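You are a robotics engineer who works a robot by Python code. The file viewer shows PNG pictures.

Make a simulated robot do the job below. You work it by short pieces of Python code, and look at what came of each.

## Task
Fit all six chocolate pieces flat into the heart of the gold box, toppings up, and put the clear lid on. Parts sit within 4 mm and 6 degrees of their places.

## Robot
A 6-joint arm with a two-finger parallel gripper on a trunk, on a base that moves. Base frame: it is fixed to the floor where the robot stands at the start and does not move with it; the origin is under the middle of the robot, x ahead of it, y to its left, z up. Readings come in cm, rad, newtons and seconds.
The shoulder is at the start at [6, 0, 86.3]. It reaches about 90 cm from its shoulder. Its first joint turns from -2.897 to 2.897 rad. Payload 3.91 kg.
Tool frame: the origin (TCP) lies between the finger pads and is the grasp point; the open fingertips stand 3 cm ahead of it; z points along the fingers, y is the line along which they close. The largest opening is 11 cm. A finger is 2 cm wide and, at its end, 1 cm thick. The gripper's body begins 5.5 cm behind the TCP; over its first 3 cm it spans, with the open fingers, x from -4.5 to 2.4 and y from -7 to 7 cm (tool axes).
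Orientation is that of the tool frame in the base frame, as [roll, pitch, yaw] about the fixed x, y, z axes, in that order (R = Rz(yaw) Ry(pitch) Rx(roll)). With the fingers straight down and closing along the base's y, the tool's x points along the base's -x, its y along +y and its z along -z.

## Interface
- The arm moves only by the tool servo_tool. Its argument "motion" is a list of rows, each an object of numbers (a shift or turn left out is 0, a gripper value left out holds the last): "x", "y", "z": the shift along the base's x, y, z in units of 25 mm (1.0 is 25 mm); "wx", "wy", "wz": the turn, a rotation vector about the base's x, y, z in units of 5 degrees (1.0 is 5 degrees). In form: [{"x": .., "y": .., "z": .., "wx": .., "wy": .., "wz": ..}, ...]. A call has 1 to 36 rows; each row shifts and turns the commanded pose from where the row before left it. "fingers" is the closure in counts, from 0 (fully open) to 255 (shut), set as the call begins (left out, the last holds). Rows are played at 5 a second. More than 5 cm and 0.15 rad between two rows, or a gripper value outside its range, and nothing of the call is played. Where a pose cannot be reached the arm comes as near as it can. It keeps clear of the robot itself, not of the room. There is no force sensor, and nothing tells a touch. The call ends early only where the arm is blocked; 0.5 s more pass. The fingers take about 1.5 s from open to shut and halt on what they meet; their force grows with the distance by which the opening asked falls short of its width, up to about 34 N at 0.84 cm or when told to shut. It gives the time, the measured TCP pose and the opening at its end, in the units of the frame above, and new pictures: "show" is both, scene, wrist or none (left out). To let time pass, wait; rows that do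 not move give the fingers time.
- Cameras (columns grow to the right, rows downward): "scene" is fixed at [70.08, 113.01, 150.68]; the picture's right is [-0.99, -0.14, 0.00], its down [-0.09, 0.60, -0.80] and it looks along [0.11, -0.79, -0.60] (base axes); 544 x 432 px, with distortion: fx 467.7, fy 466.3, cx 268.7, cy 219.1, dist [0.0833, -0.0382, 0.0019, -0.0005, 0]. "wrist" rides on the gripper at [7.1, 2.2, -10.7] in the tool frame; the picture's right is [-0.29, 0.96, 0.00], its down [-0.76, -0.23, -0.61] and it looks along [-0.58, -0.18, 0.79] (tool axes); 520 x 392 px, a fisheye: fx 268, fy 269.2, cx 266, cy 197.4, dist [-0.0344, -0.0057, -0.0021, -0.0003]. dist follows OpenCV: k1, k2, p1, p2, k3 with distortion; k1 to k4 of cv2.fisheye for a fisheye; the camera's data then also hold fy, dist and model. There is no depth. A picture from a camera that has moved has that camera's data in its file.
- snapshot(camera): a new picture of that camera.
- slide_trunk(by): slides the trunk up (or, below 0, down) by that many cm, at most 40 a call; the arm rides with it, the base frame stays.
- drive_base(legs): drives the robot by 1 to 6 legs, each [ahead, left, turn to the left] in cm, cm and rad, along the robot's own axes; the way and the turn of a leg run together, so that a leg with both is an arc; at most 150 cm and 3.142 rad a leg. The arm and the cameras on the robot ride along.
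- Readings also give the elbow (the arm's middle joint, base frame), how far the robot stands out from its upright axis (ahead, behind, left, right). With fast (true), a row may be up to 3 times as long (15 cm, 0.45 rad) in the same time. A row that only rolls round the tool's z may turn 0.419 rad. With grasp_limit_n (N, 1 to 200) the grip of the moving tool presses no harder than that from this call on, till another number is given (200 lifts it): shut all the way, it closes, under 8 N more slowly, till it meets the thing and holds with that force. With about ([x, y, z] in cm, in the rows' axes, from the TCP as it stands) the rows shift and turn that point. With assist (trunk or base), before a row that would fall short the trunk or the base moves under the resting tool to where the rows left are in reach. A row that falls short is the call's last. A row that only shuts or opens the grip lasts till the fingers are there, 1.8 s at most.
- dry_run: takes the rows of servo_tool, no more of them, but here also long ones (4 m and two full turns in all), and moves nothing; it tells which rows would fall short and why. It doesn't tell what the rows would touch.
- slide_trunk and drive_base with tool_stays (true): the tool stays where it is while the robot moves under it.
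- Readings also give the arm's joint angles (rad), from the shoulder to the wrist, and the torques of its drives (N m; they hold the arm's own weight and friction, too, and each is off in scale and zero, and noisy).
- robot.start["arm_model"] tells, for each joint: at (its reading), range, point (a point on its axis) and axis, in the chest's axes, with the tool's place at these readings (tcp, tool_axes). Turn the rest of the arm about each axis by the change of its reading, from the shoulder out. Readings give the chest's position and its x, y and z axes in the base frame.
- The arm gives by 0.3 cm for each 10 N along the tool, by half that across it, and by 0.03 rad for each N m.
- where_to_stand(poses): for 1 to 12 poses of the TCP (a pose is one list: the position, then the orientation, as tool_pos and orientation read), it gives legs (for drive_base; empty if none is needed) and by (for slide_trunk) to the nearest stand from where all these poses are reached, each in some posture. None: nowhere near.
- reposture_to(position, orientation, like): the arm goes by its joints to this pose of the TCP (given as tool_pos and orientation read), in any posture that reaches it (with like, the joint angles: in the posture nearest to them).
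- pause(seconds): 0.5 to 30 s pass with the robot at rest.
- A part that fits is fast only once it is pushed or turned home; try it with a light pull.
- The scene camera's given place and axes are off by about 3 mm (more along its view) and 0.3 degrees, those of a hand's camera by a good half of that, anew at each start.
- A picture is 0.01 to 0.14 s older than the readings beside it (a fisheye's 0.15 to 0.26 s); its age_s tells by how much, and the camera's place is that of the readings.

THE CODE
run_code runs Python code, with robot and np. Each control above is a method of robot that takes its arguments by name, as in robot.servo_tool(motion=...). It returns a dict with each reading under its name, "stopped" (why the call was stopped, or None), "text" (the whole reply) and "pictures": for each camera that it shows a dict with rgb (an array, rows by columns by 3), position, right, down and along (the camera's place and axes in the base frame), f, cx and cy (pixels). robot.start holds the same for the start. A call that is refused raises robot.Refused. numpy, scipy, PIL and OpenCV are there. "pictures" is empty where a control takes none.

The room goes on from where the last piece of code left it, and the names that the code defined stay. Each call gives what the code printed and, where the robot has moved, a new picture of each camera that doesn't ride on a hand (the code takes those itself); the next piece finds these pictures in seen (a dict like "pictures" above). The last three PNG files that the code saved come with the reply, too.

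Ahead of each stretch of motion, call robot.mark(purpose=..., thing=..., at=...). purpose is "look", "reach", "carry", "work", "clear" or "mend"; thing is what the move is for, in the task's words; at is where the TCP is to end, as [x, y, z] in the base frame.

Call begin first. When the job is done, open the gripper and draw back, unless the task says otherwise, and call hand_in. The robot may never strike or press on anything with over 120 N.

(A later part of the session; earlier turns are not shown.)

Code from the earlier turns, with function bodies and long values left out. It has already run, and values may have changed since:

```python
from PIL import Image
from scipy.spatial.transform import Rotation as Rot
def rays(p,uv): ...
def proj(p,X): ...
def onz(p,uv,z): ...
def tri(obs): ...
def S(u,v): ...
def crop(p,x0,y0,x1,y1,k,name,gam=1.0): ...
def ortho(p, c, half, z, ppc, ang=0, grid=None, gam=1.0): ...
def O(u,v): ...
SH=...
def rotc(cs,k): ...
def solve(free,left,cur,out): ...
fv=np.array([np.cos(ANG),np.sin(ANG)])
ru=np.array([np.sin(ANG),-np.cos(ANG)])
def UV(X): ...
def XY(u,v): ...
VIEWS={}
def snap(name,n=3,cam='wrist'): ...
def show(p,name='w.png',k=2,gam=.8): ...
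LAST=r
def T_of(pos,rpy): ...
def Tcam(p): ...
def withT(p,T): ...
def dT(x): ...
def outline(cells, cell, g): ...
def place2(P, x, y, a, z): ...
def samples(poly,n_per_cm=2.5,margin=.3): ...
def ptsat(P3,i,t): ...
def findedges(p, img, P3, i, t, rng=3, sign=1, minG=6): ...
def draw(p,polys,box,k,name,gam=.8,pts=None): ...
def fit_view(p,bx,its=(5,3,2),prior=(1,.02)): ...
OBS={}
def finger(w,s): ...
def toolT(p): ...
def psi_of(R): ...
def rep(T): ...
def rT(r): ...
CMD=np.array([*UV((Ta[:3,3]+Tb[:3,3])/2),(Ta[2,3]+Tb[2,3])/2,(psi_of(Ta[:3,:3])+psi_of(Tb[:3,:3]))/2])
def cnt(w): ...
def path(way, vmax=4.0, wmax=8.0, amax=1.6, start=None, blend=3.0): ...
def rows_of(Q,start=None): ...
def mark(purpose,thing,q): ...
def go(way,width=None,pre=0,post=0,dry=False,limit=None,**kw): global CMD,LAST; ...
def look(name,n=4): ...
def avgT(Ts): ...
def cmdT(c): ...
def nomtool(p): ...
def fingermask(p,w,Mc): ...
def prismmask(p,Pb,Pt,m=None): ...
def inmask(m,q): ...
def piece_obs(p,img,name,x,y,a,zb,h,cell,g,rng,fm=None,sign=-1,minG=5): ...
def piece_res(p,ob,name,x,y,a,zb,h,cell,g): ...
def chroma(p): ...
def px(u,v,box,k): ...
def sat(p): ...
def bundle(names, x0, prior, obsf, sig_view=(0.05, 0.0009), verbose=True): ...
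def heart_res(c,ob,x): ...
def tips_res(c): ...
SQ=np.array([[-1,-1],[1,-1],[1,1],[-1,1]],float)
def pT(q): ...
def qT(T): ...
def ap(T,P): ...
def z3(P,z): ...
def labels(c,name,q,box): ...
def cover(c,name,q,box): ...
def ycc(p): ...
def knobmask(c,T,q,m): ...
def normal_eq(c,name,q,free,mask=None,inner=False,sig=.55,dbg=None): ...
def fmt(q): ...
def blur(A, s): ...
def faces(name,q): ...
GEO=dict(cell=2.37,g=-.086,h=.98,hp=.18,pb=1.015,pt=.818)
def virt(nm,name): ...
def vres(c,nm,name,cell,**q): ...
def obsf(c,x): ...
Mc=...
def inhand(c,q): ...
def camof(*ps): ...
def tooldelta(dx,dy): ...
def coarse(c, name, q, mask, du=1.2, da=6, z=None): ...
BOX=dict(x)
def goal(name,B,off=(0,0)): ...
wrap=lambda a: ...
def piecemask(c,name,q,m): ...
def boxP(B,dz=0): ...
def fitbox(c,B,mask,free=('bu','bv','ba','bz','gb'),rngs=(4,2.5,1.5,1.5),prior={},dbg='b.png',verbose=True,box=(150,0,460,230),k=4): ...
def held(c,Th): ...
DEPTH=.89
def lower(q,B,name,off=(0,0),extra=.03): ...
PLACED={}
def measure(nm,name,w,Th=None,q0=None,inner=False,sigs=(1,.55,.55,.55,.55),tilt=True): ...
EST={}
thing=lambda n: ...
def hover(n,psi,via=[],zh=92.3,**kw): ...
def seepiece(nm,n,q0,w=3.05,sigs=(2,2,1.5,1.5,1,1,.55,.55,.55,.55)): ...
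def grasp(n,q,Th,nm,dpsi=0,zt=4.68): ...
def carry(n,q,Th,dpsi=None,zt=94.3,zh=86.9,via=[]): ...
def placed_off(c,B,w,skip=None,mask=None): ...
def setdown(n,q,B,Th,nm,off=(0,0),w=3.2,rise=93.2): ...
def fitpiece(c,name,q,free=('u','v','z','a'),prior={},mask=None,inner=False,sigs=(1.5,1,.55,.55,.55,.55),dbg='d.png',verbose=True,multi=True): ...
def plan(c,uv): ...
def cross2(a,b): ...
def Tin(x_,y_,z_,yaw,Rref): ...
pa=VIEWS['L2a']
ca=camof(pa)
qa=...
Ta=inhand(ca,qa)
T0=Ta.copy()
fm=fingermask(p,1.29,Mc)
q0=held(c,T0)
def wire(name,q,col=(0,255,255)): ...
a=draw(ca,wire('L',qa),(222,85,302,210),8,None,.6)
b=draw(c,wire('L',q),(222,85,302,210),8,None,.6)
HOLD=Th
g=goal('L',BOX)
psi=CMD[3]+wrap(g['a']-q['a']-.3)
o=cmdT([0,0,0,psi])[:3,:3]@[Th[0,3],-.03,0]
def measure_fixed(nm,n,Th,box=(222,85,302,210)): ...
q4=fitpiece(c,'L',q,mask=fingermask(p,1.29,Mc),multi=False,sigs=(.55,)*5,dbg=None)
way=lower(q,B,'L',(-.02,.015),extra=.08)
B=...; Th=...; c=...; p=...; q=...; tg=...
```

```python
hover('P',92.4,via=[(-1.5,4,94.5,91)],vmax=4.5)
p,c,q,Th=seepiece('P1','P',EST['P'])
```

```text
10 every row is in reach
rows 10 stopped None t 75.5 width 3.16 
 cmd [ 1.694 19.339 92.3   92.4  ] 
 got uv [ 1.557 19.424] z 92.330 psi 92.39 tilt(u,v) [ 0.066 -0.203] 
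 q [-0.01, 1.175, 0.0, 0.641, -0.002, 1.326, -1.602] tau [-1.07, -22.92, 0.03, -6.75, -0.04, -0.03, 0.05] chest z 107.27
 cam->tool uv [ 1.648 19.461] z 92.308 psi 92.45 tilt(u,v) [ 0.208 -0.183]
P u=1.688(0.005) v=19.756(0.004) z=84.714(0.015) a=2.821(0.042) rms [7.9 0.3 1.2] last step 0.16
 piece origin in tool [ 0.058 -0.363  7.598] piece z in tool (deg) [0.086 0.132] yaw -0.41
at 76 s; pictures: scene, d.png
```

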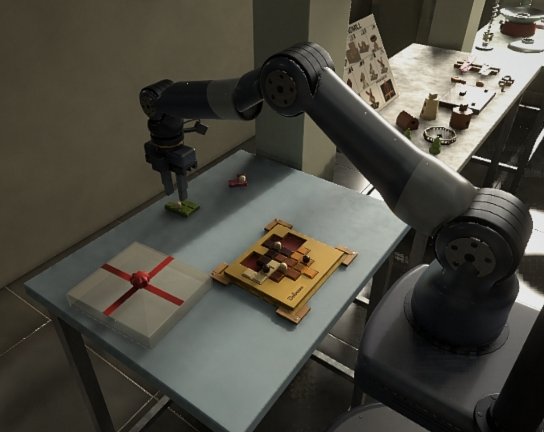

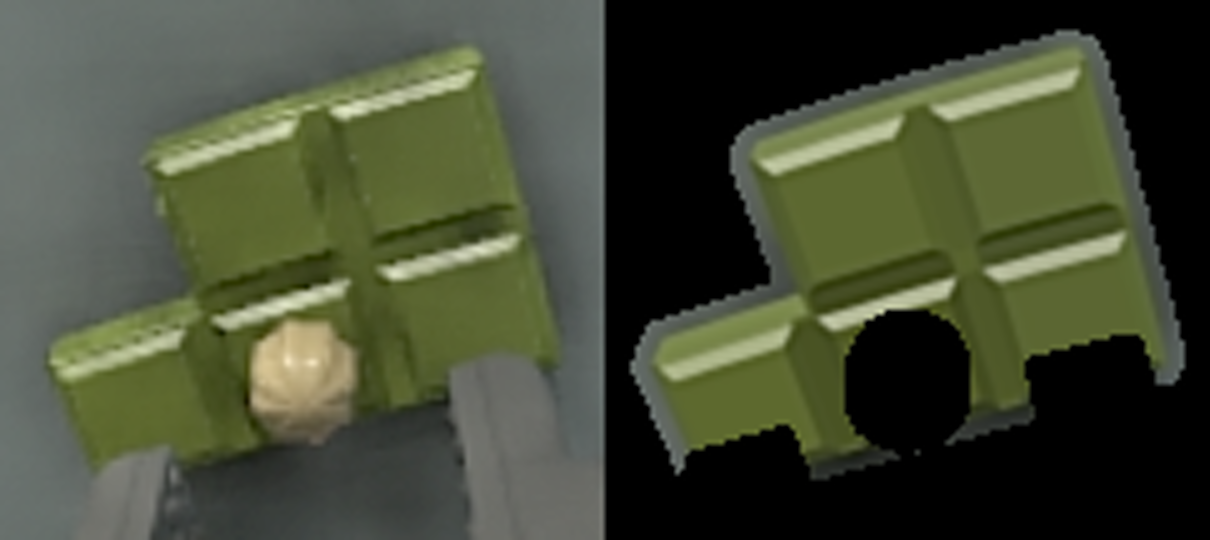

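```python
p,c,q,Th=grasp('P',q,Th,'P2',dpsi=.4,zt=4.63)
if 1.0<LAST['width']<1.6:
    carry('P',q,Th,zh=86.7);HOLD=Th
    p,c,B,q,Th=measure('P3','P',1.29,HOLD)
    placed_off(c,B,1.29,mask=piecemask(c,'P',q,fingermask(c,1.29,Mc)))
```

```text
rows 5 stopped None t 76.9 width 3.16 
 cmd [ 1.736 19.704 89.332 92.8  ] 
 got uv [ 1.663 19.806] z 89.270 psi 92.79 tilt(u,v) [ 0.002 -0.034] 
 q [-0.009, 1.225, 0.0, 0.635, 0.0, 1.279, -1.611] tau [-1.15, -22.8, -0.03, -7.32, -0.06, 0.11, 0.08] chest z 107.27
 cam->tool uv [ 1.605 19.846] z 89.319 psi 92.80 tilt(u,v) [0.025 0.051]
P u=1.671(0.005) v=19.584(0.003) z=84.686(0.014) a=2.304(0.046) rms [9.1 0.3 1.3] last step 0.05
 piece origin in tool [-0.008  0.201  4.621] piece z in tool (deg) [ 0.009 -0.005] yaw 0.49
rows 1 stopped None t 78.3 width 1.28 
 cmd [ 1.736 19.704 89.332 92.8  ] 
 got uv [ 1.658 19.792] z 89.320 psi 92.79 tilt(u,v) [-0.056 -0.037] 
 q [-0.009, 1.225, 0.0, 0.635, 0.002, 1.279, -1.613] tau [-0.59, -21.7, -0.08, -6.86, 0.04, 0.06, -0.01] chest z 107.27
 cam->tool uv [ 1.618 19.834] z 89.373 psi 92.80 tilt(u,v) [-0.079  0.083]
P u=1.696(0.005) v=19.805(0.004) z=84.738(0.013) a=0.875(0.044) rms [9.4 0.3 1.2] last step 0.05
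 piece origin in tool [ 0.031 -0.026  4.604] piece z in tool (deg) [-0.044 -0.018] yaw 1.92
12 every row is in reach
rows 12 stopped None t 81.0 width 1.28 
 cmd [ 5.073 -8.487 91.304 91.475] 
 got uv [ 4.961 -8.511] z 91.150 psi 91.30 tilt(u,v) [-0.278 -0.384] 
 q [0.077, 0.571, 0.0, 1.869, 0.007, 0.705, -1.676] tau [-0.5, -13.11, -0.08, -4.04, 0.04, -0.01, -0.01] chest z 107.25
 cam->tool uv [ 4.818 -8.473] z 91.251 psi 91.37 tilt(u,v) [-0.244 -0.261]
box bu=0.235(0.010) bv=-10.755(0.010) ba=-0.355(0.071) bz=85.375(0.025) n 126 mad px 0.11
P u=4.966(0.004) v=-8.491(0.003) z=86.633(0.010) a=-0.509(0.033) rms [12.6  0.9  2.3] last step 0.04
 piece origin in tool [ 0.03  -0.016  4.602] piece z in tool (deg) [-0.044 -0.018] yaw 1.89
  off from place: du -0.058 dv -0.093 da -0.15  above floor 2.148
  by the earlier hold: off from place: du -0.057 dv -0.084 da -0.18  above floor 2.146
P u=4.972(0.004) v=-8.477(0.005) z=86.632(0.010) a=-0.654(0.063) tx=0.264(0.170) ty=-0.159(0.125) rms [12.5  0.9  2.3] last step 0.24
  off from place: du -0.051 dv -0.080 da -0.30  above floor 2.147
  W: du -0.076 dv 0.034 da -0.81
  F: du 0.017 dv 0.085 da -0.84
  T: du -0.057 dv 0.146 da -0.31
  L: du -0.012 dv 0.093 da 0.72
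at 81 s; pictures: scene, b.png, d.png
```

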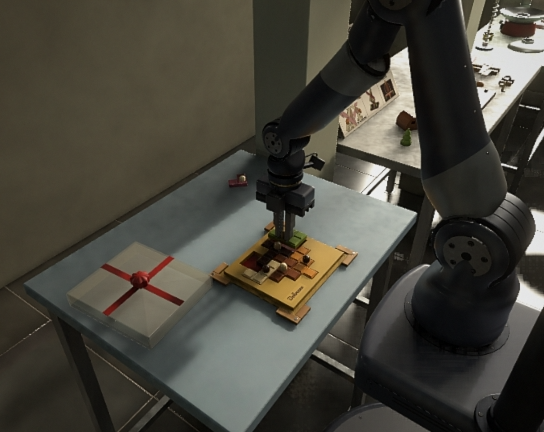

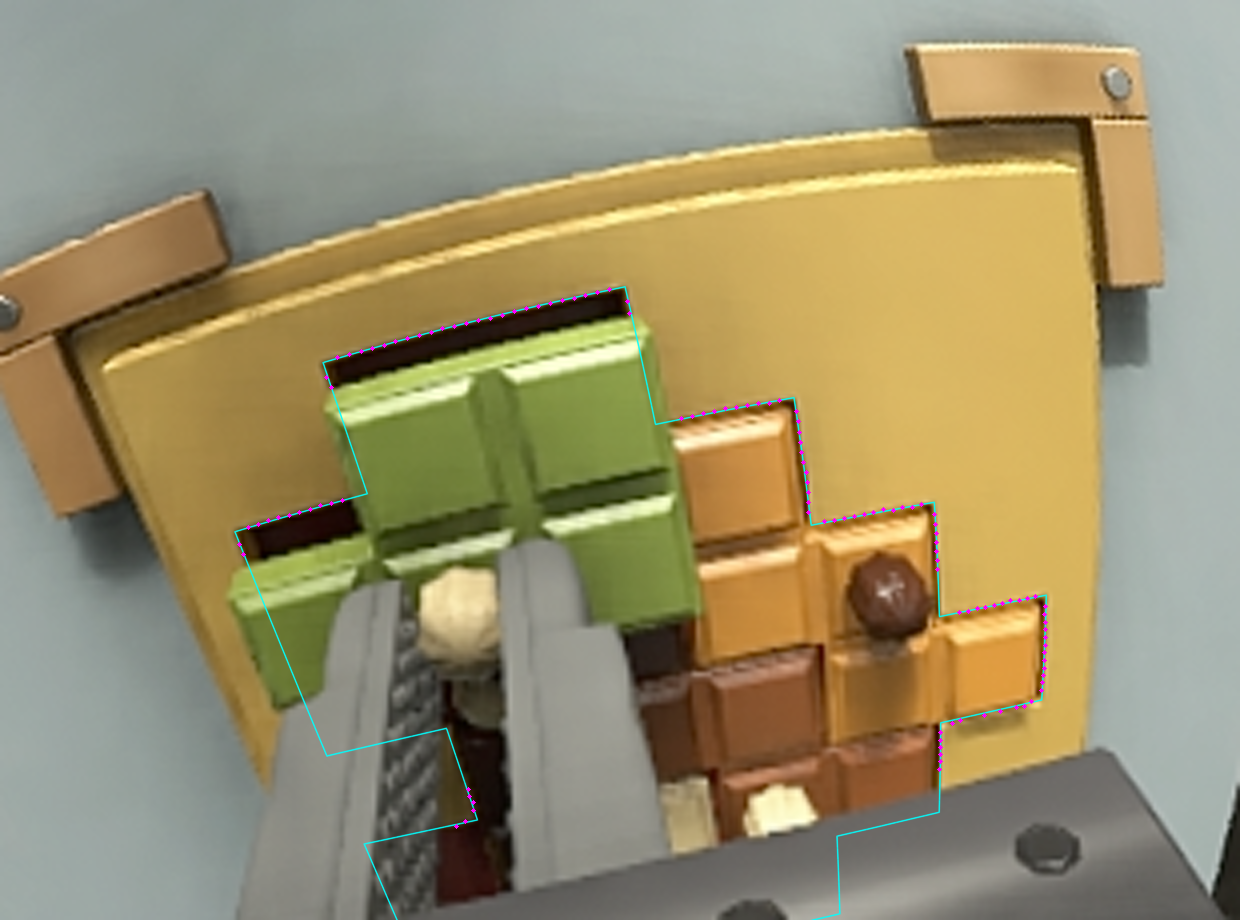

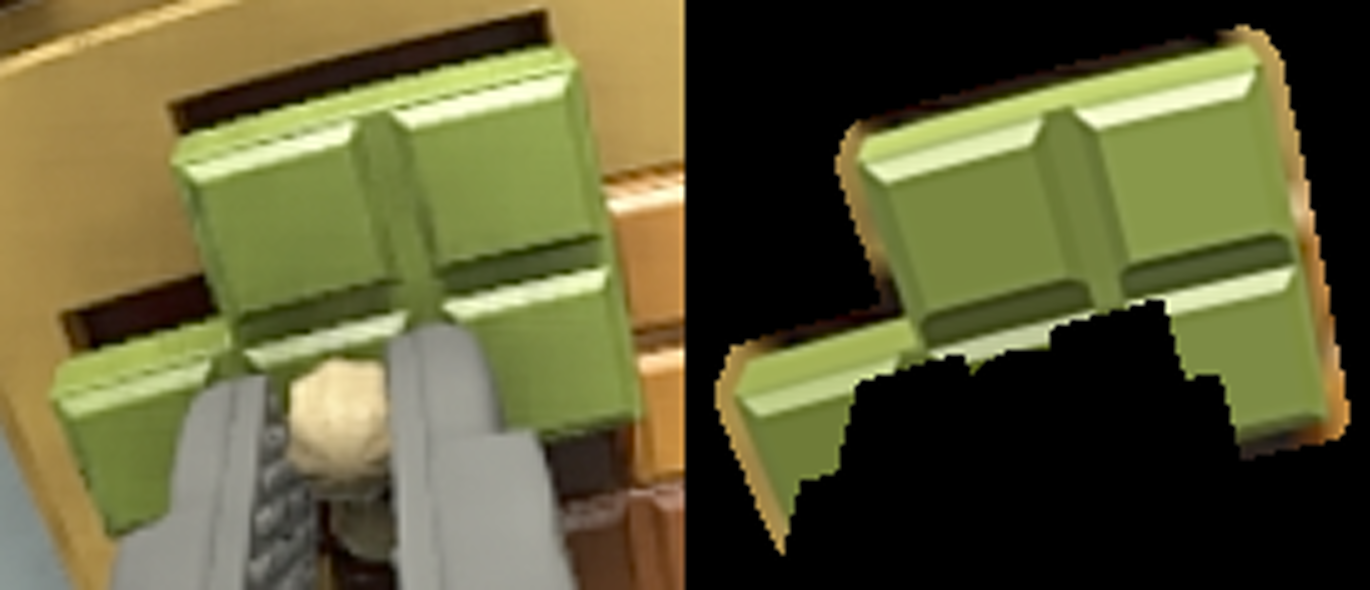

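```python
def settle():
    global LAST
    LAST=robot.pause(seconds=.5);print(' rest',rep(rT(LAST)))
settle()
p,c,B,q,Th=measure('P3b','P',1.29,Th)
placed_off(c,B,1.29,mask=piecemask(c,'P',q,fingermask(c,1.29,Mc)))
```

```text
rest uv [ 4.969 -8.484] z 91.190 psi 91.30 tilt(u,v) [-0.28 -0.27]
 cam->tool uv [ 4.823 -8.449] z 91.293 psi 91.36 tilt(u,v) [-0.243 -0.209]
box bu=0.299(0.010) bv=-10.708(0.011) ba=-0.357(0.075) bz=85.950(0.025) n 122 mad px 0.15
P u=4.969(0.004) v=-8.470(0.003) z=86.667(0.010) a=-0.502(0.033) rms [12.9  0.7  2.5] last step 0.12
 piece origin in tool [ 0.029 -0.015  4.595] piece z in tool (deg) [-0.044 -0.018] yaw 1.88
  off from place: du -0.119 dv -0.119 da -0.14  above floor 1.607
  by the earlier hold: off from place: du -0.118 dv -0.118 da -0.16  above floor 1.600
P u=4.979(0.005) v=-8.468(0.005) z=86.677(0.010) a=-0.527(0.066) tx=-0.102(0.160) ty=-0.072(0.121) rms [12.9  0.7  2.5] last step 0.16
  off from place: du -0.109 dv -0.118 da -0.17  above floor 1.617
  W: du -0.071 dv 0.010 da -0.79
  F: du 0.024 dv 0.063 da -0.57
  T: du 0.054 dv -0.029 da 1.60
  L: du -0.131 dv 0.325 da 2.15
at 82 s; pictures: scene, b.png, d.png
```

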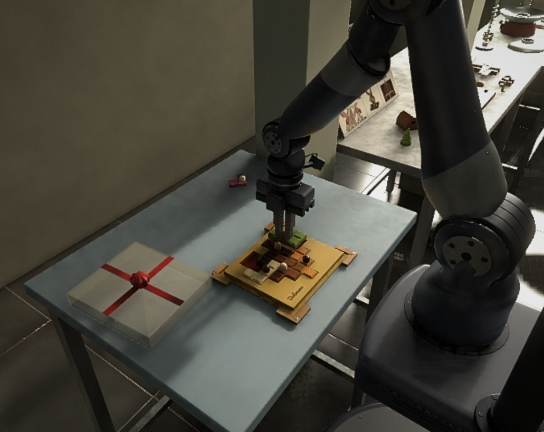

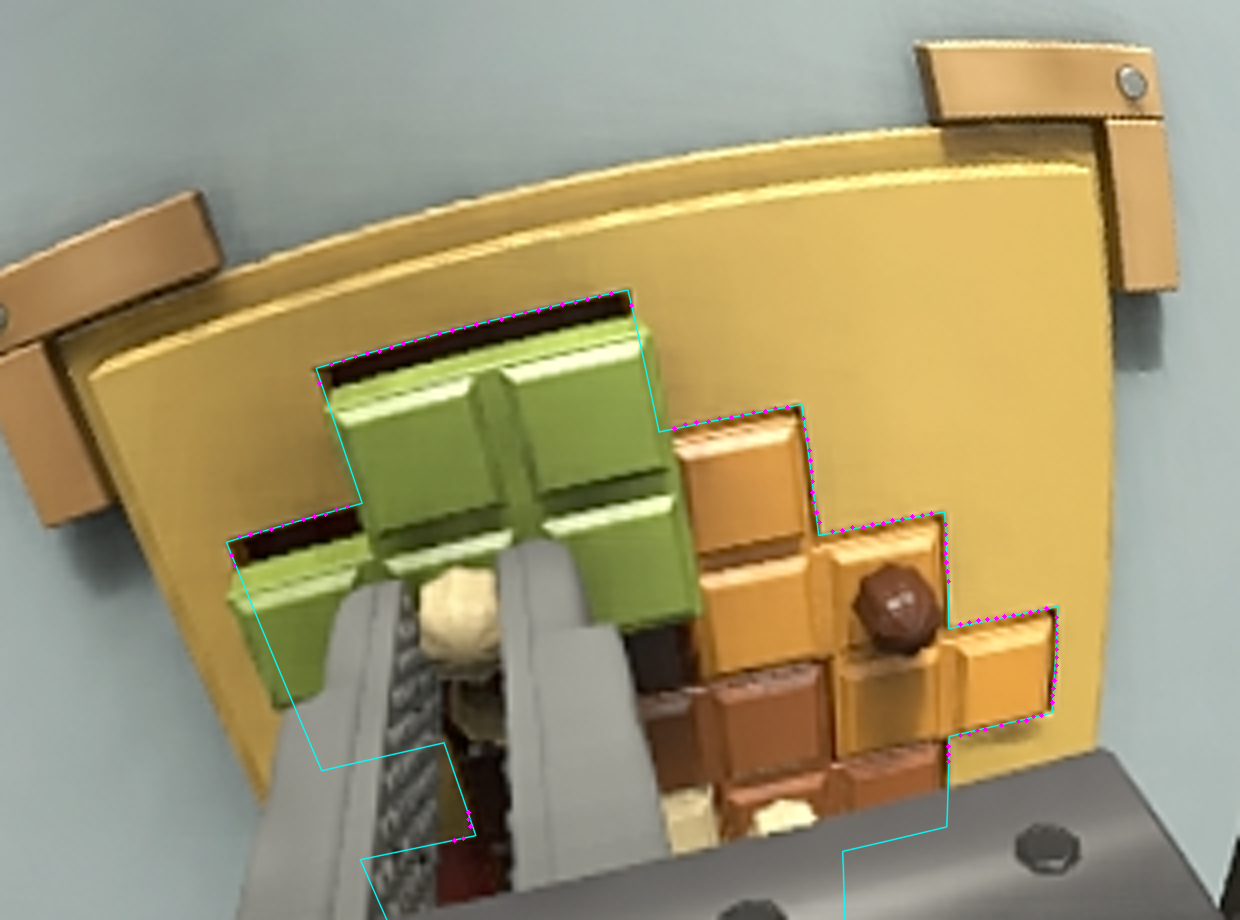

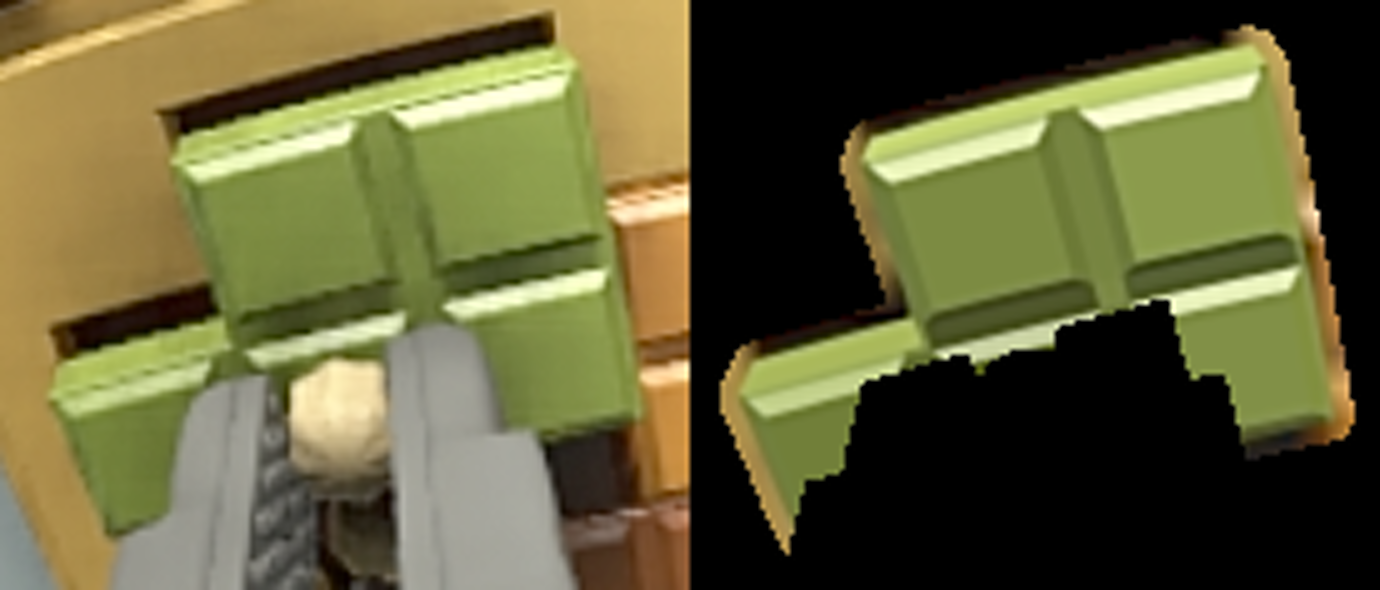

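```python
def setdown(n,q,B,Th,nm,off=(0,0),w=3.2,rise=93.2):
    way=lower(q,B,n,off,extra=.08);way[0]=(*way[0][:2],max(way[0][2],CMD[2]-.15),way[0][3])
    mark('carry',thing(n),way[-1]);go(way,blend=.1,vmax=.45,amax=.2,post=1)
    p,c,B,q,Th=measure(nm+'a',n,1.29,Th,inner=True,tilt=False)
    if q['z']-B['bz']+DEPTH>.3: print('NOT SEATED');return p,c,B,q,Th
    tg=(CMD[0],CMD[1],rise,CMD[3]);mark('clear',thing(n),tg);go([tg],width=w,pre=2)
    p,c,B,q,Th=measure(nm+'b',n,w-.15,q0={**q,'z':85.1,'tx':0,'ty':0},inner=True);PLACED[n]={**GEO,**goal(n,BOX),'z':85.1}
    placed_off(c,B,w-.15)
    return p,c,B,q,Th
p,c,B,q,Th=setdown('P',q,B,Th,'P4',off=(-.03,-.02))
```

```text
shift [ 0.089  0.1   -1.687  0.145]
rows 8 stopped None t 83.2 width 1.28 
 cmd [ 5.162 -8.387 89.617 91.619] 
 got uv [ 5.006 -8.273] z 89.710 psi 91.36 tilt(u,v) [-0.342 -0.099] 
 q [0.08, 0.614, 0.0, 1.871, 0.007, 0.658, -1.679] tau [-0.73, -12.47, -0.16, -3.11, -0.04, 0.01, 0.05] chest z 107.26
 cam->tool uv [ 4.965 -8.329] z 89.772 psi 91.29 tilt(u,v) [-0.228 -0.177]
box bu=0.296(0.021) bv=-10.697(0.016) ba=-0.365(0.171) bz=86.021(0.034) n 67 mad px 0.12
P u=5.061(0.005) v=-8.318(0.003) z=85.105(0.011) a=-0.525(0.038) rms [11.4  0.6  2.5] last step 0.03
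 piece origin in tool [ 0.032 -0.019  4.595] piece z in tool (deg) [-0.044 -0.018] yaw 1.95
  off from place: du -0.024 dv 0.023 da -0.16  above floor -0.026
  by the earlier hold: off from place: du -0.028 dv 0.020 da -0.09  above floor -0.026
rows 5 stopped None t 85.1 width 3.18 
 cmd [ 5.162 -8.387 93.2   91.619] 
 got uv [ 5.002 -8.332] z 93.390 psi 91.82 tilt(u,v) [-0.223 -0.213] 
 q [0.08, 0.525, 0.0, 1.855, 0.005, 0.764, -1.686] tau [-0.46, -12.32, -0.04, -4.27, 0.06, 0.1, -0.02] chest z 107.25
 cam->tool uv [ 4.914 -8.421] z 93.124 psi 91.79 tilt(u,v) [-0.098 -0.237]
box bu=0.255(0.015) bv=-10.759(0.008) ba=-0.553(0.073) bz=86.252(0.024) n 123 mad px 0.11
P u=5.050(0.005) v=-8.382(0.003) z=85.336(0.015) a=-0.666(0.039) rms [9.7 0.5 1.7] last step 0.09
 piece origin in tool [ 0.039 -0.018  7.902] piece z in tool (deg) [-0.111  0.147] yaw 2.41
  off from place: du -0.002 dv 0.037 da -0.11  above floor -0.026
P u=5.068(0.008) v=-8.373(0.006) z=85.356(0.015) a=-0.762(0.073) tx=0.444(0.210) ty=-0.473(0.219) rms [9.7 0.5 1.7] last step 0.3
  off from place: du 0.016 dv 0.045 da -0.21  above floor -0.006
  W: du -0.074 dv 0.034 da -0.64
  F: du 0.038 dv 0.072 da -0.90
  T: du 0.020 dv 0.004 da -0.78
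code19:71: RuntimeWarning: Mean of empty slice.
  Ab=blur(A,sg)[use];b=I[...,ch][use].astype(float);b0=b.mean()
numpy/_core/_methods.py:144: RuntimeWarning: invalid value encountered in scalar divide
  ret = ret.dtype.type(ret / rcount)
numpy/_core/fromnumeric.py:3860: RuntimeWarning: Mean of empty slice.
  return _methods._mean(a, axis=axis, dtype=dtype,
numpy/_core/_methods.py:222: RuntimeWarning: Degrees of freedom <= 0 for slice
  ret = _var(a, axis=axis, dtype=dtype, out=out, ddof=ddof,
numpy/_core/_methods.py:180: RuntimeWarning: invalid value encountered in divide
  arrmean = um.true_divide(arrmean, div, out=arrmean,
numpy/_core/_methods.py:214: RuntimeWarning: invalid value encountered in scalar divide
  ret = ret.dtype.type(ret / rcount)
   L not seen
  P: du 0.005 dv 0.035 da -0.09
at 85 s; pictures: scene, b.png, d.png
```

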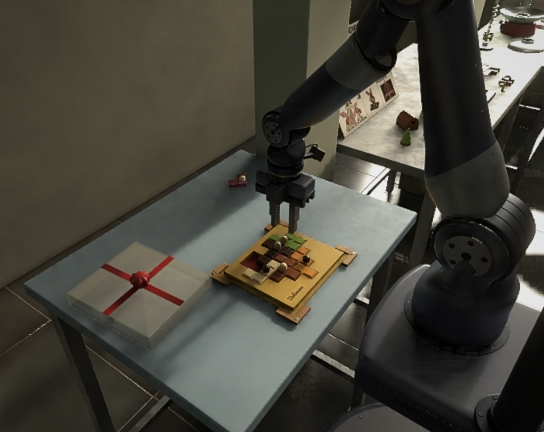

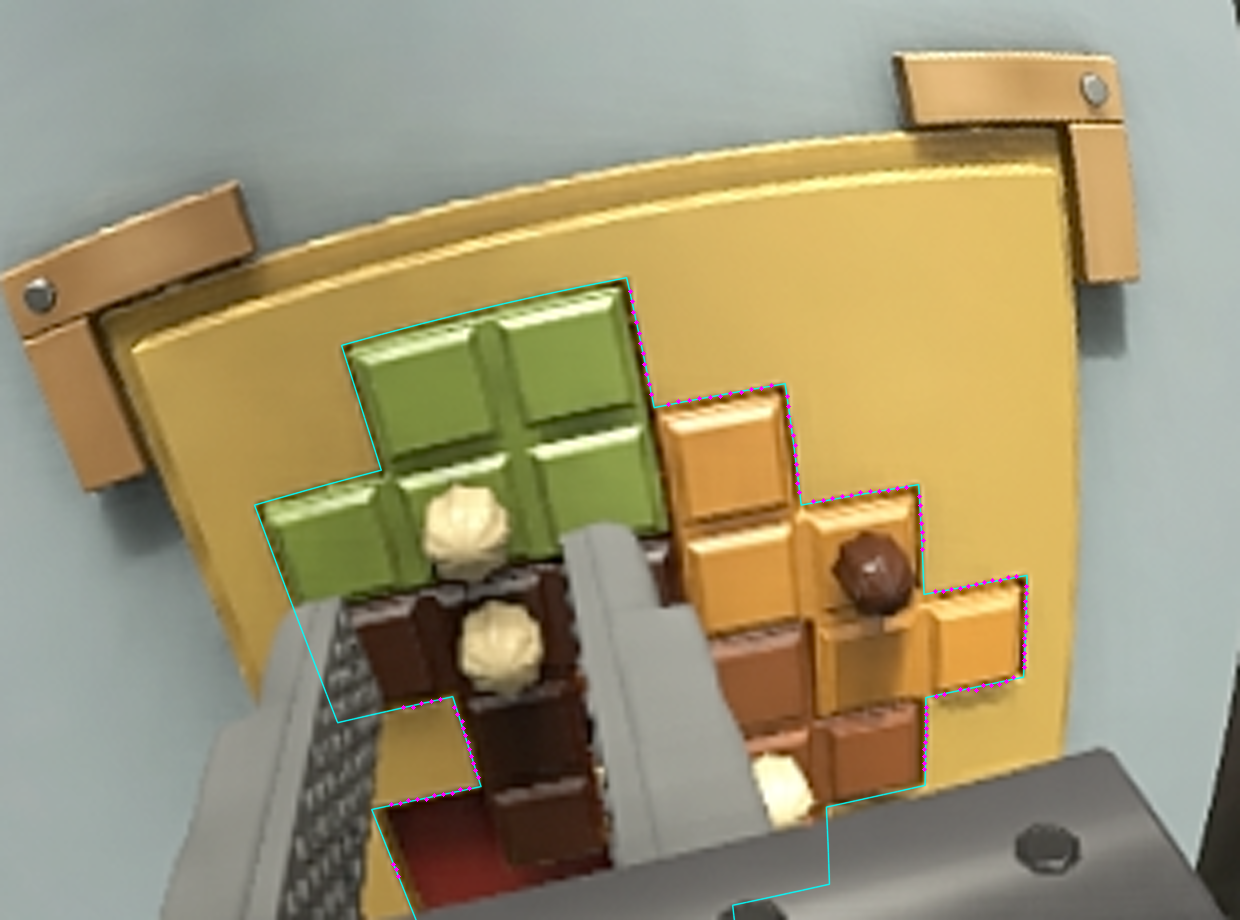

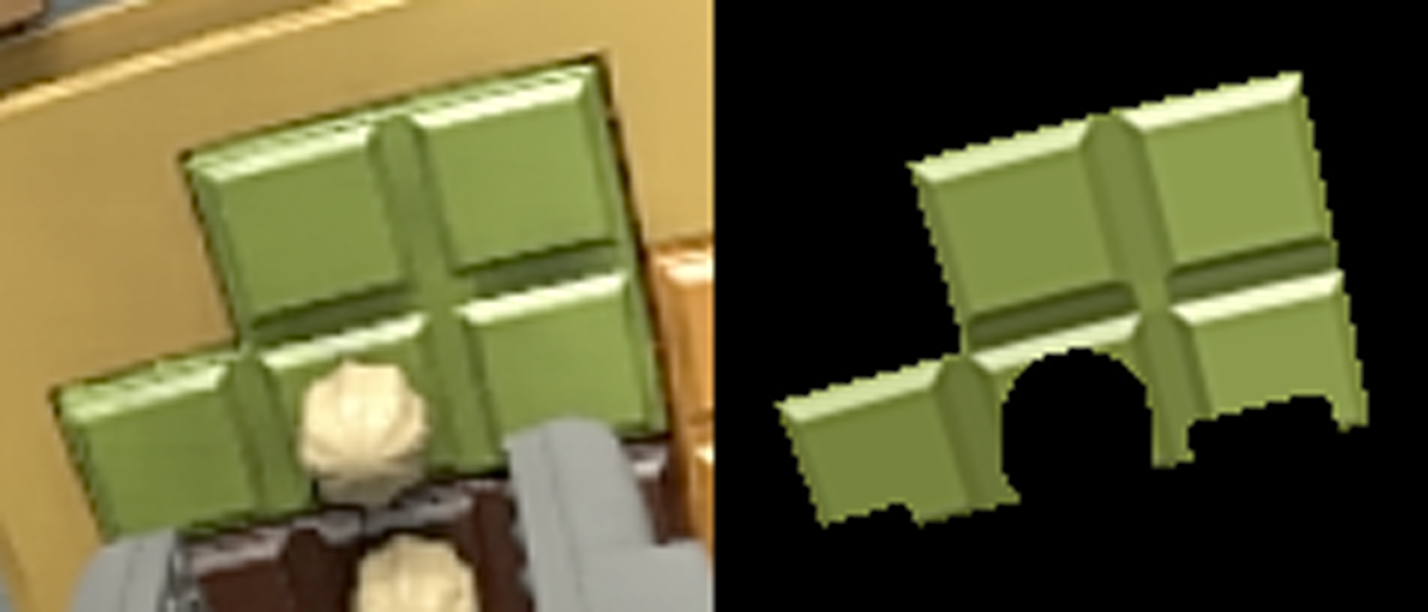

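```python
import warnings;warnings.simplefilter('ignore')
hover('V',135,via=[(12.5,3,94.3,114)],post=1)
p,c,q,Th=seepiece('V1','V',EST['V'])
```

```text
11 every row is in reach
rows 11 stopped None t 87.6 width 3.18 
 cmd [ 19.587  14.277  92.3   135.   ] 
 got uv [19.456 14.277] z 92.290 psi 134.96 tilt(u,v) [ 0.105 -0.186] 
 q [0.283, 1.089, 0.0, 0.815, -0.002, 1.239, -2.637] tau [-0.88, -22.11, -0.11, -6.62, 0.01, -0.06, 0.05] chest z 107.14
 cam->tool uv [19.458 14.289] z 92.417 psi 135.00 tilt(u,v) [ 0.058 -0.229]
V u=19.623(0.022) v=14.341(0.011) z=84.187(0.069) a=45.227(0.214) rms [4.9 1.5 0.5] last step 1.94
 piece origin in tool [0.138 0.025 8.149] piece z in tool (deg) [-0.059  0.136] yaw -0.24
at 88 s; pictures: scene, d.png
```

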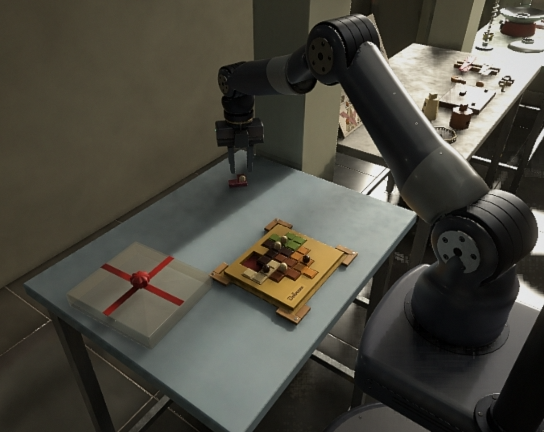

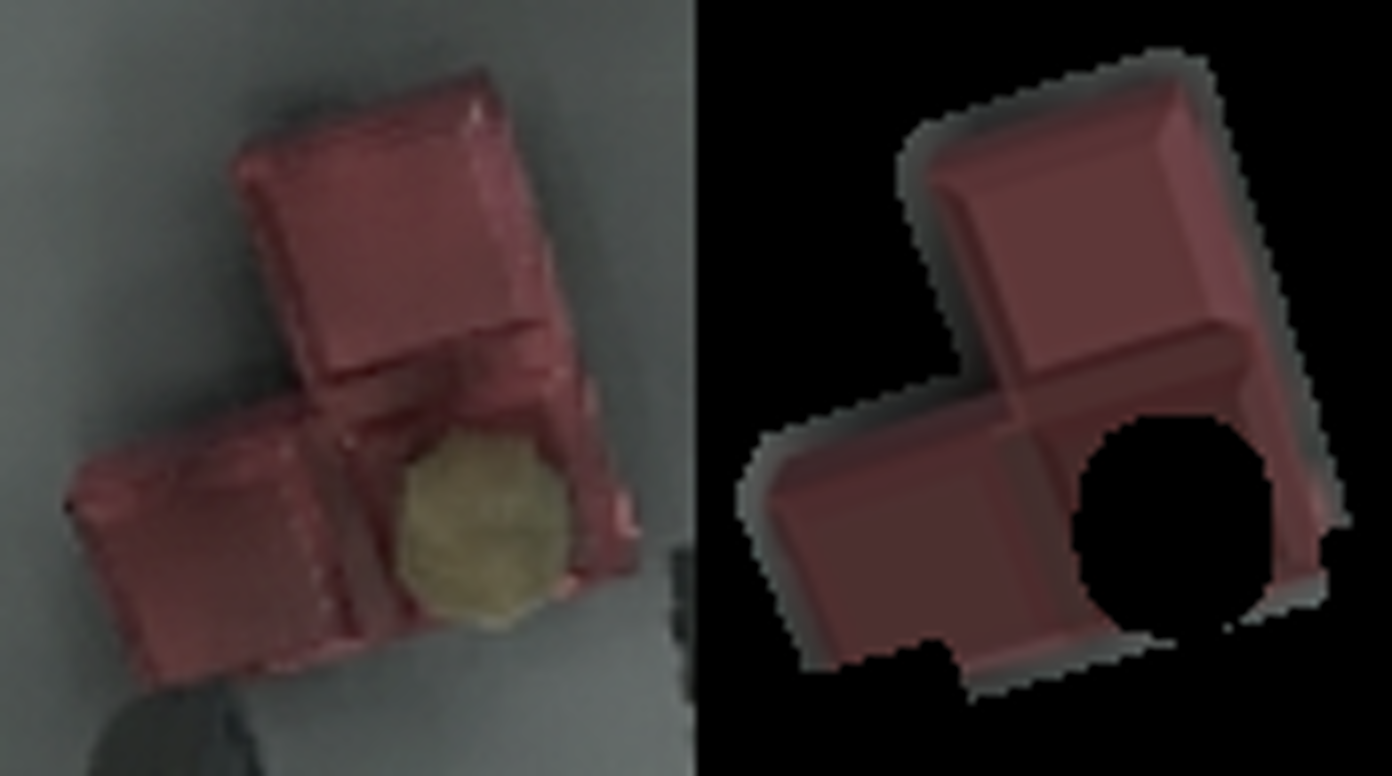

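```python
fm=fingermask(p,3.05,Mc)
q=fitpiece(c,'V',{**q,'z':84.7},free=('u','v','a'),mask=fm,sigs=(1.5,1,1,.8,.8,.55,.55,.55));Th=inhand(c,q)
a=draw(c,wire('V',q),(205,85,305,185),7,None,.55)
tg=(*(CMD[:2]+tooldelta(Th[0,3],Th[1,3])),89.33,CMD[3]+wrap(q['a']+90-CMD[3]))
mark('reach',thing('V'),tg);go([(tg[0],tg[1],tg[2]+1.8,tg[3]),tg],blend=.6,vmax=1.3,amax=.6,post=1)
p=look('V2a',8);c=camof(p)
q=fitpiece(c,'V',q,free=('u','v','a'),mask=fm,sigs=(1.5,1,1,.8,.8,.55,.55,.55));Th=inhand(c,q)
q4=fitpiece(c,'V',q,mask=fm,multi=False,sigs=(.55,)*6,dbg=None);inhand(c,q4)
b=draw(c,wire('V',q),(205,90,305,190),7,None,.55);Image.fromarray(np.hstack([a,b])).save('o.png')
```

```text
V u=19.778(0.008) v=14.411(0.007) a=44.930(0.186) rms [5.  1.5 0.5] last step 0.09
 piece origin in tool [0.296 0.086 7.636] piece z in tool (deg) [-0.059  0.136] yaw 0.06
rows 6 stopped None t 89.3 width 3.18 
 cmd [ 19.857  14.425  89.33  134.93 ] 
 got uv [19.699 14.437] z 89.420 psi 134.85 tilt(u,v) [ 0.105 -0.186] 
 q [0.286, 1.138, 0.0, 0.813, -0.002, 1.194, -2.641] tau [-0.75, -22.19, -0.11, -6.7, -0.01, 0.05, 0.02] chest z 107.14
 cam->tool uv [19.536 14.551] z 89.337 psi 135.03 tilt(u,v) [ 0.062 -0.227]
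V u=19.757(0.006) v=14.419(0.005) a=45.376(0.147) rms [4.4 1.3 0.4] last step 0.03
 piece origin in tool [0.01  0.068 4.662] piece z in tool (deg) [-0.058  0.137] yaw -0.44
V u=19.746(0.013) v=14.413(0.008) z=84.669(0.036) a=45.387(0.148) rms [4.4 1.3 0.4] last step 0.02
 piece origin in tool [-0.002  0.064  4.693] piece z in tool (deg) [-0.058  0.137] yaw -0.45
at 89 s; pictures: scene, d.png, o.png
```

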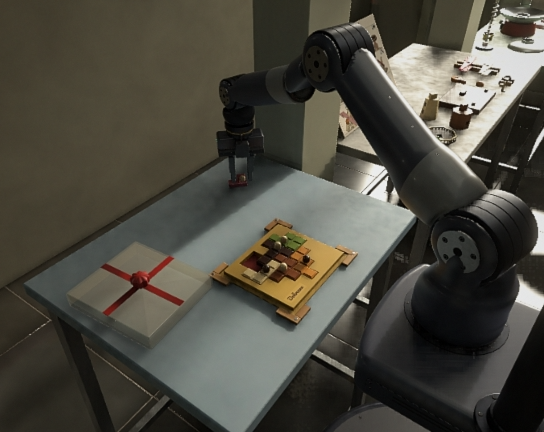

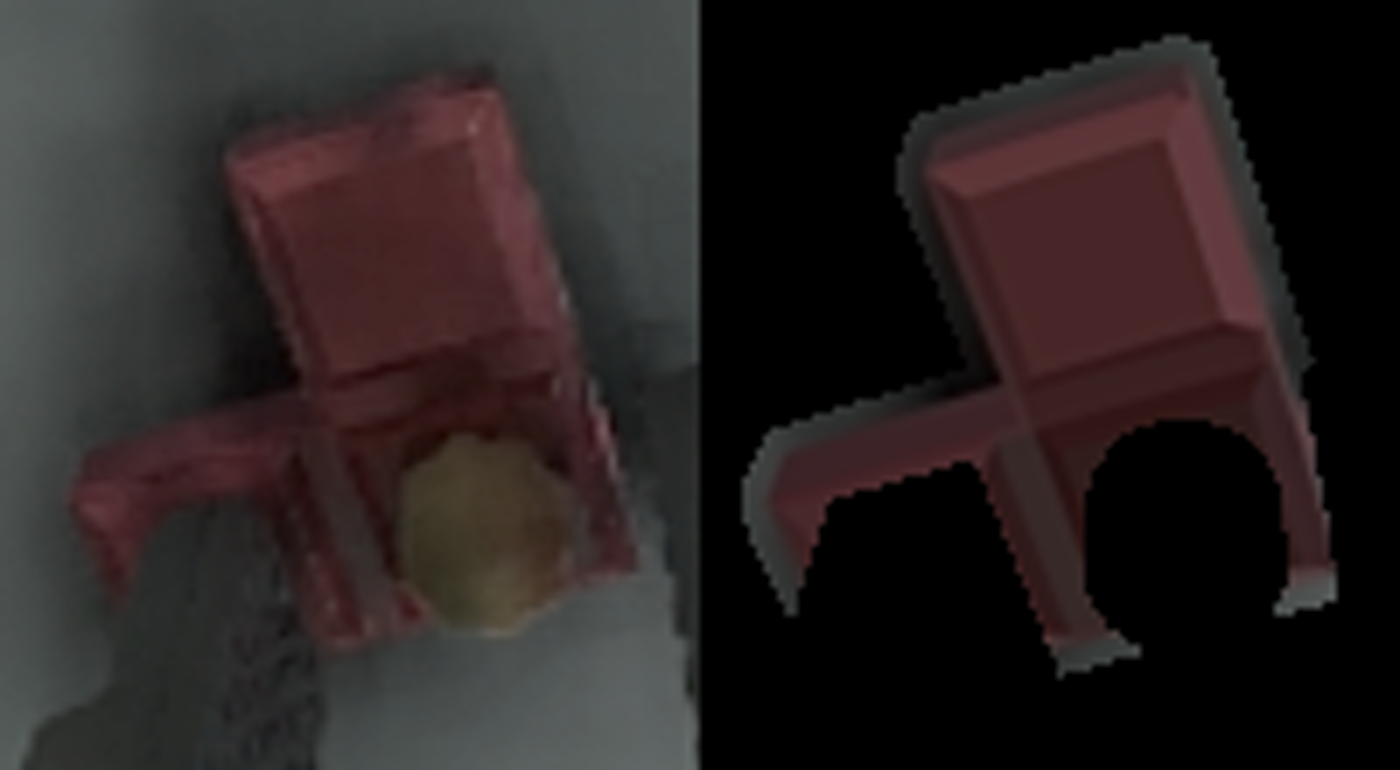

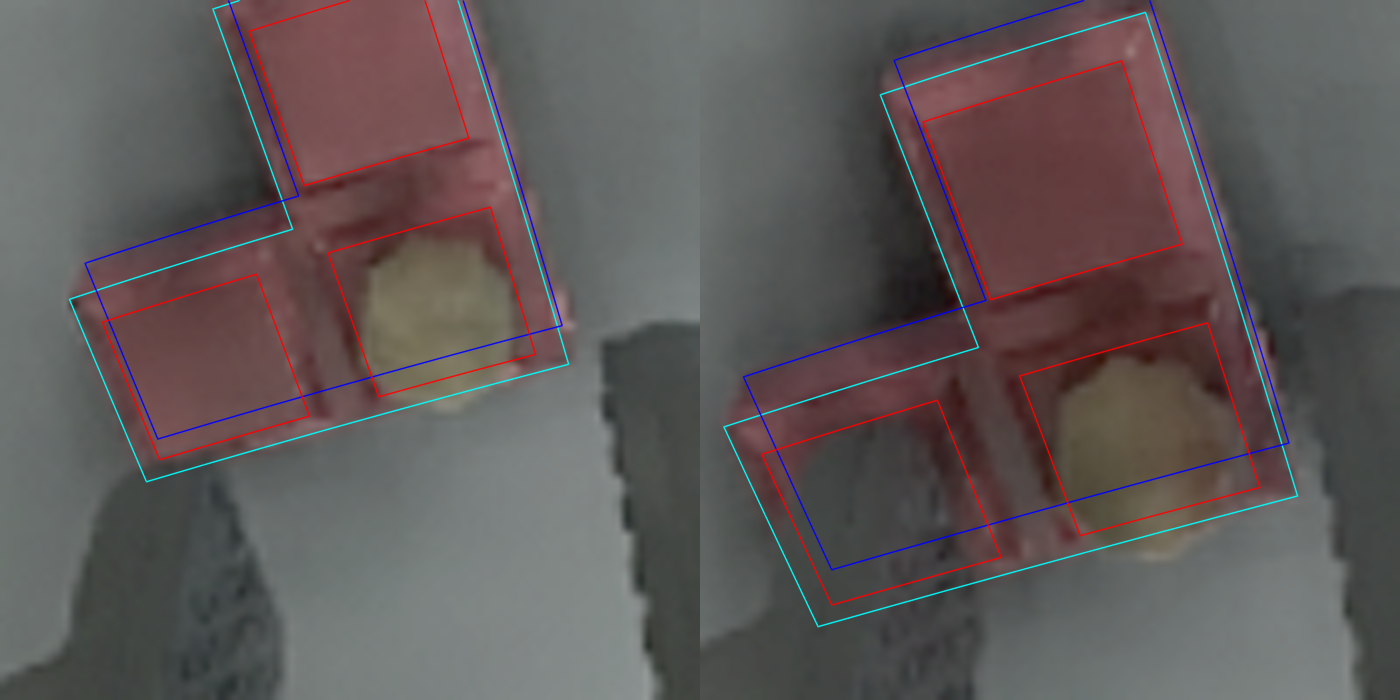

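```python
go([],width=0,post=1,limit=18)
p=look('V2b',8);c=camof(p);T0=Th.copy();T0[1,3]=-.025;T0[2,3]=4.67
q=fitpiece(c,'V',held(c,T0),free=('u','v','a'),mask=fingermask(p,1.29,Mc),multi=False,sigs=(1,.8,.8,.55,.55,.55),dbg=None);Th=inhand(c,q)
if 1.0<LAST['width']<1.6:
    carry('V',q,Th,zh=86.75);HOLD=Th;settle()
    p,c,B,q,Th=measure('V3','V',1.29,HOLD)
    placed_off(c,B,1.29,mask=piecemask(c,'V',q,fingermask(c,1.29,Mc)))
```

```text
rows 1 stopped None t 90.8 width 1.3 
 cmd [ 19.857  14.425  89.33  134.93 ] 
 got uv [19.687 14.375] z 89.390 psi 134.96 tilt(u,v) [-0.065 -0.097] 
 q [0.288, 1.136, 0.0, 0.817, 0.002, 1.19, -2.644] tau [-0.39, -22.42, -0.14, -6.76, 0.11, -0.01, -0.02] chest z 107.14
 cam->tool uv [19.591 14.649] z 89.335 psi 134.99 tilt(u,v) [-0.178 -0.071]
V u=19.693(0.010) v=14.519(0.008) a=44.680(0.240) rms [4.9 1.5 0.5] last step 0.44
 piece origin in tool [ 0.02  -0.037  4.67 ] piece z in tool (deg) [-0.058  0.137] yaw 0.28
20 every row is in reach
rows 20 stopped None t 95.1 width 1.3 
 cmd [-4.463 -5.978 91.42  -0.2  ] 
 got uv [-4.841 -5.947] z 91.580 psi -0.09 tilt(u,v) [ 0.034 -0.   ] 
 q [-0.176, 0.618, 0.0, 1.77, -0.002, 0.754, 0.182] tau [-0.4, -14.2, -0.1, -4.23, 0.12, 0.02, -0.02] chest z 107.26
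 rest uv [-4.832 -5.965] z 91.620 psi -0.09 tilt(u,v) [ 0.034 -0.   ]
 cam->tool uv [-4.761 -6.034] z 91.597 psi -0.06 tilt(u,v) [ 0.123 -0.059]
box bu=0.298(0.007) bv=-10.629(0.005) ba=-0.611(0.050) bz=86.012(0.014) n 208 mad px 0.19
V u=-4.634(0.007) v=-6.020(0.010) z=86.878(0.024) a=-90.876(0.102) rms [11.1  1.6  0.8] last step 0.25
 piece origin in tool [ 0.026 -0.047  4.668] piece z in tool (deg) [-0.058  0.137] yaw 0.76
  off from place: du -0.208 dv -0.216 da -0.26  above floor 1.756
  by the earlier hold: off from place: du -0.219 dv -0.210 da 0.21  above floor 1.754
V u=-4.645(0.012) v=-5.978(0.013) z=86.924(0.032) a=-90.894(0.109) tx=1.999(0.377) ty=0.703(0.335) rms [11.   1.5  0.8] last step 0.09
  off from place: du -0.220 dv -0.173 da -0.28  above floor 1.802
  W: du -0.062 dv 0.025 da -0.49
  F: du 0.035 dv 0.040 da -0.30
  T: du -0.010 dv -0.024 da -0.45
  L: du 0.033 dv 0.244 da -1.69
  P: du 0.015 dv 0.018 da -0.11
at 96 s; pictures: scene, b.png, d.png
```

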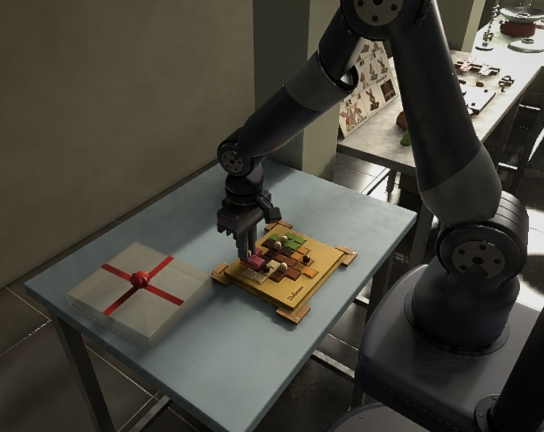

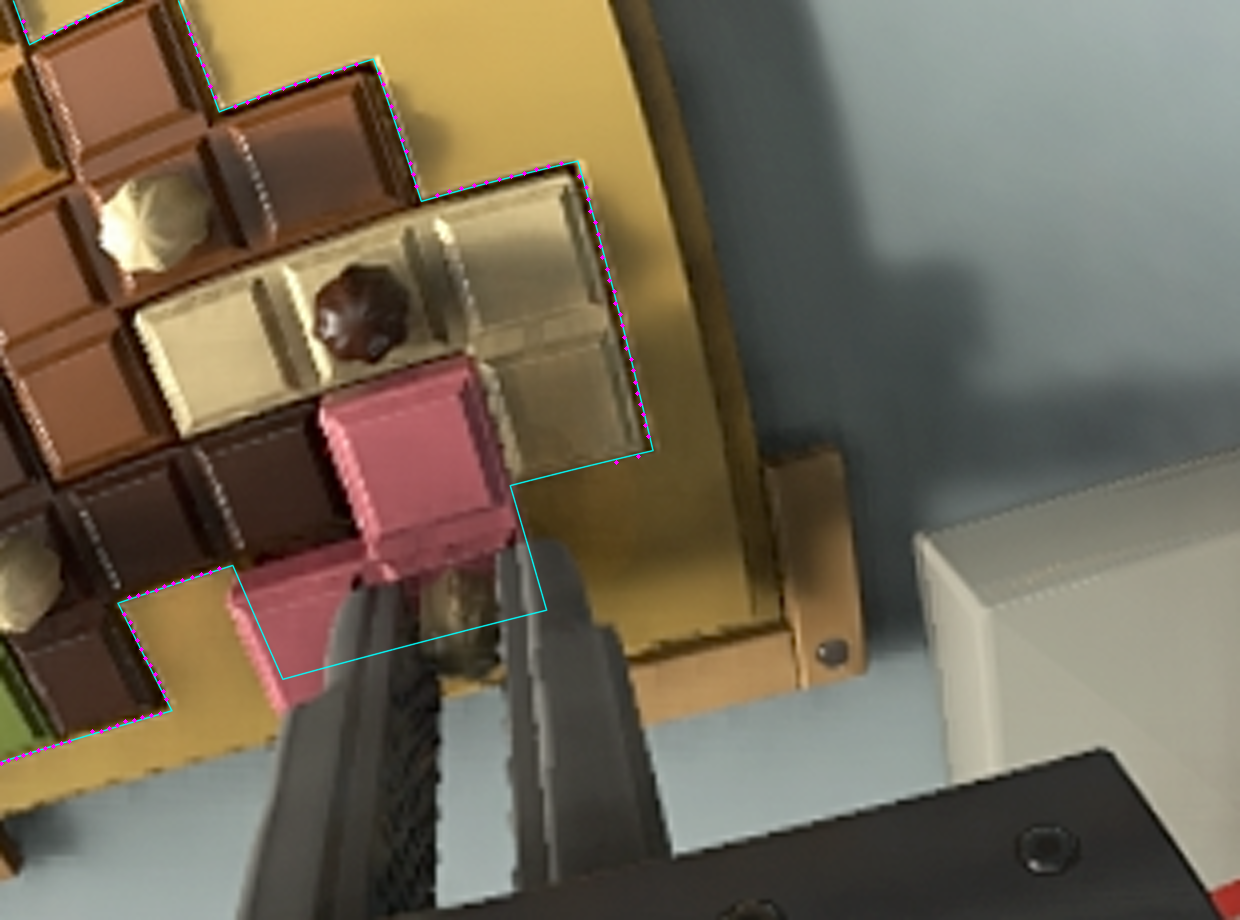

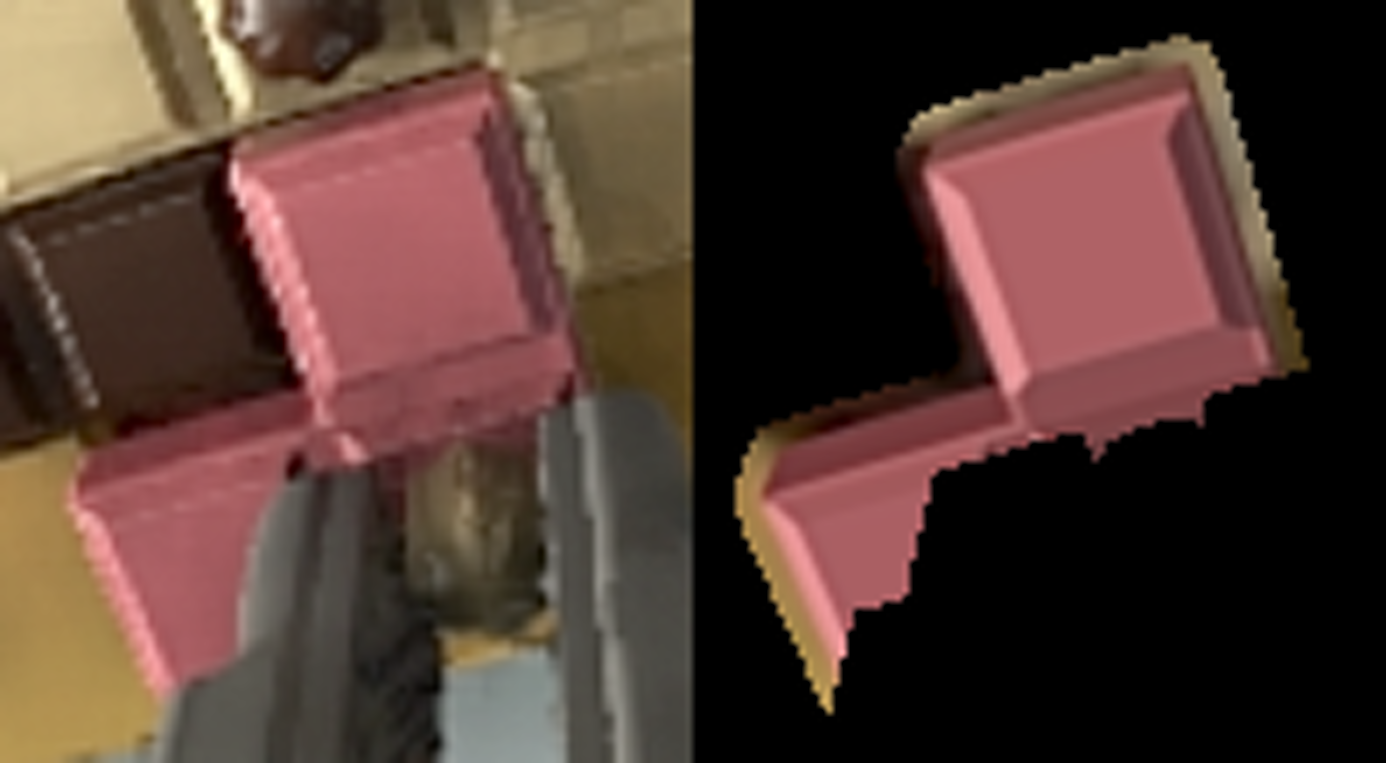

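```python
g=goal('V',B,(0,.04));d=np.array([g['u']-q['u'],g['v']-q['v'],-(q['z']-B['bz']-.52),wrap(g['a']-q['a'])*.7]);print(d)
tg=tuple(CMD+d);mark('carry',thing('V'),tg);go([tg],vmax=.4,amax=.25,post=2)
p,c,B,q,Th=measure('V3b','V',1.29,Th,tilt=False)
m=piecemask(c,'V',q,fingermask(c,1.29,Mc));knobmask(c,pT(PLACED['F']),GEO,m);gl=goal('L',B)
r=fitpiece(c,'L',{**gl,'v':gl['v']+.08,'z':B['bz']-DEPTH},free=('u','v','a'),mask=m,inner=False,sigs=(.55,)*5,dbg='o.png',multi=False);print(r['u']-gl['u'],r['v']-gl['v'],wrap(r['a']-gl['a']))
```

```text
[ 0.209  0.256 -0.346  0.185]
rows 5 stopped None t 96.7 width 1.3 
 cmd [-4.255 -5.723 91.074 -0.015] 
 got uv [-4.631 -5.658] z 91.210 psi -0.09 tilt(u,v) [ 0.034 -0.   ] 
 q [-0.171, 0.632, 0.0, 1.763, -0.002, 0.749, 0.173] tau [-0.87, -13.69, 0.05, -4.61, 0.04, 0.06, 0.02] chest z 107.26
 cam->tool uv [-4.626 -5.742] z 91.108 psi -0.11 tilt(u,v) [ 0.118 -0.051]
box bu=0.264(0.007) bv=-10.643(0.005) ba=-0.578(0.046) bz=85.960(0.014) n 202 mad px 0.20
V u=-4.459(0.006) v=-5.736(0.008) z=86.455(0.022) a=-90.672(0.094) rms [10.5  1.5  0.7] last step 0.25
 piece origin in tool [ 0.028 -0.041  4.676] piece z in tool (deg) [-0.058  0.137] yaw 0.6
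  off from place: du 0.003 dv 0.085 da -0.09  above floor 1.385
  by the earlier hold: off from place: du 0.009 dv 0.087 da -0.25  above floor 1.393
L u=-4.489(0.003) v=-10.518(0.003) a=179.529(0.060) rms [21.   1.6  3.3] last step 0.03
0.02047130987667689 0.07703160081473648 0.10657567125920764
at 97 s; pictures: scene, b.png, d.png, o.png
```

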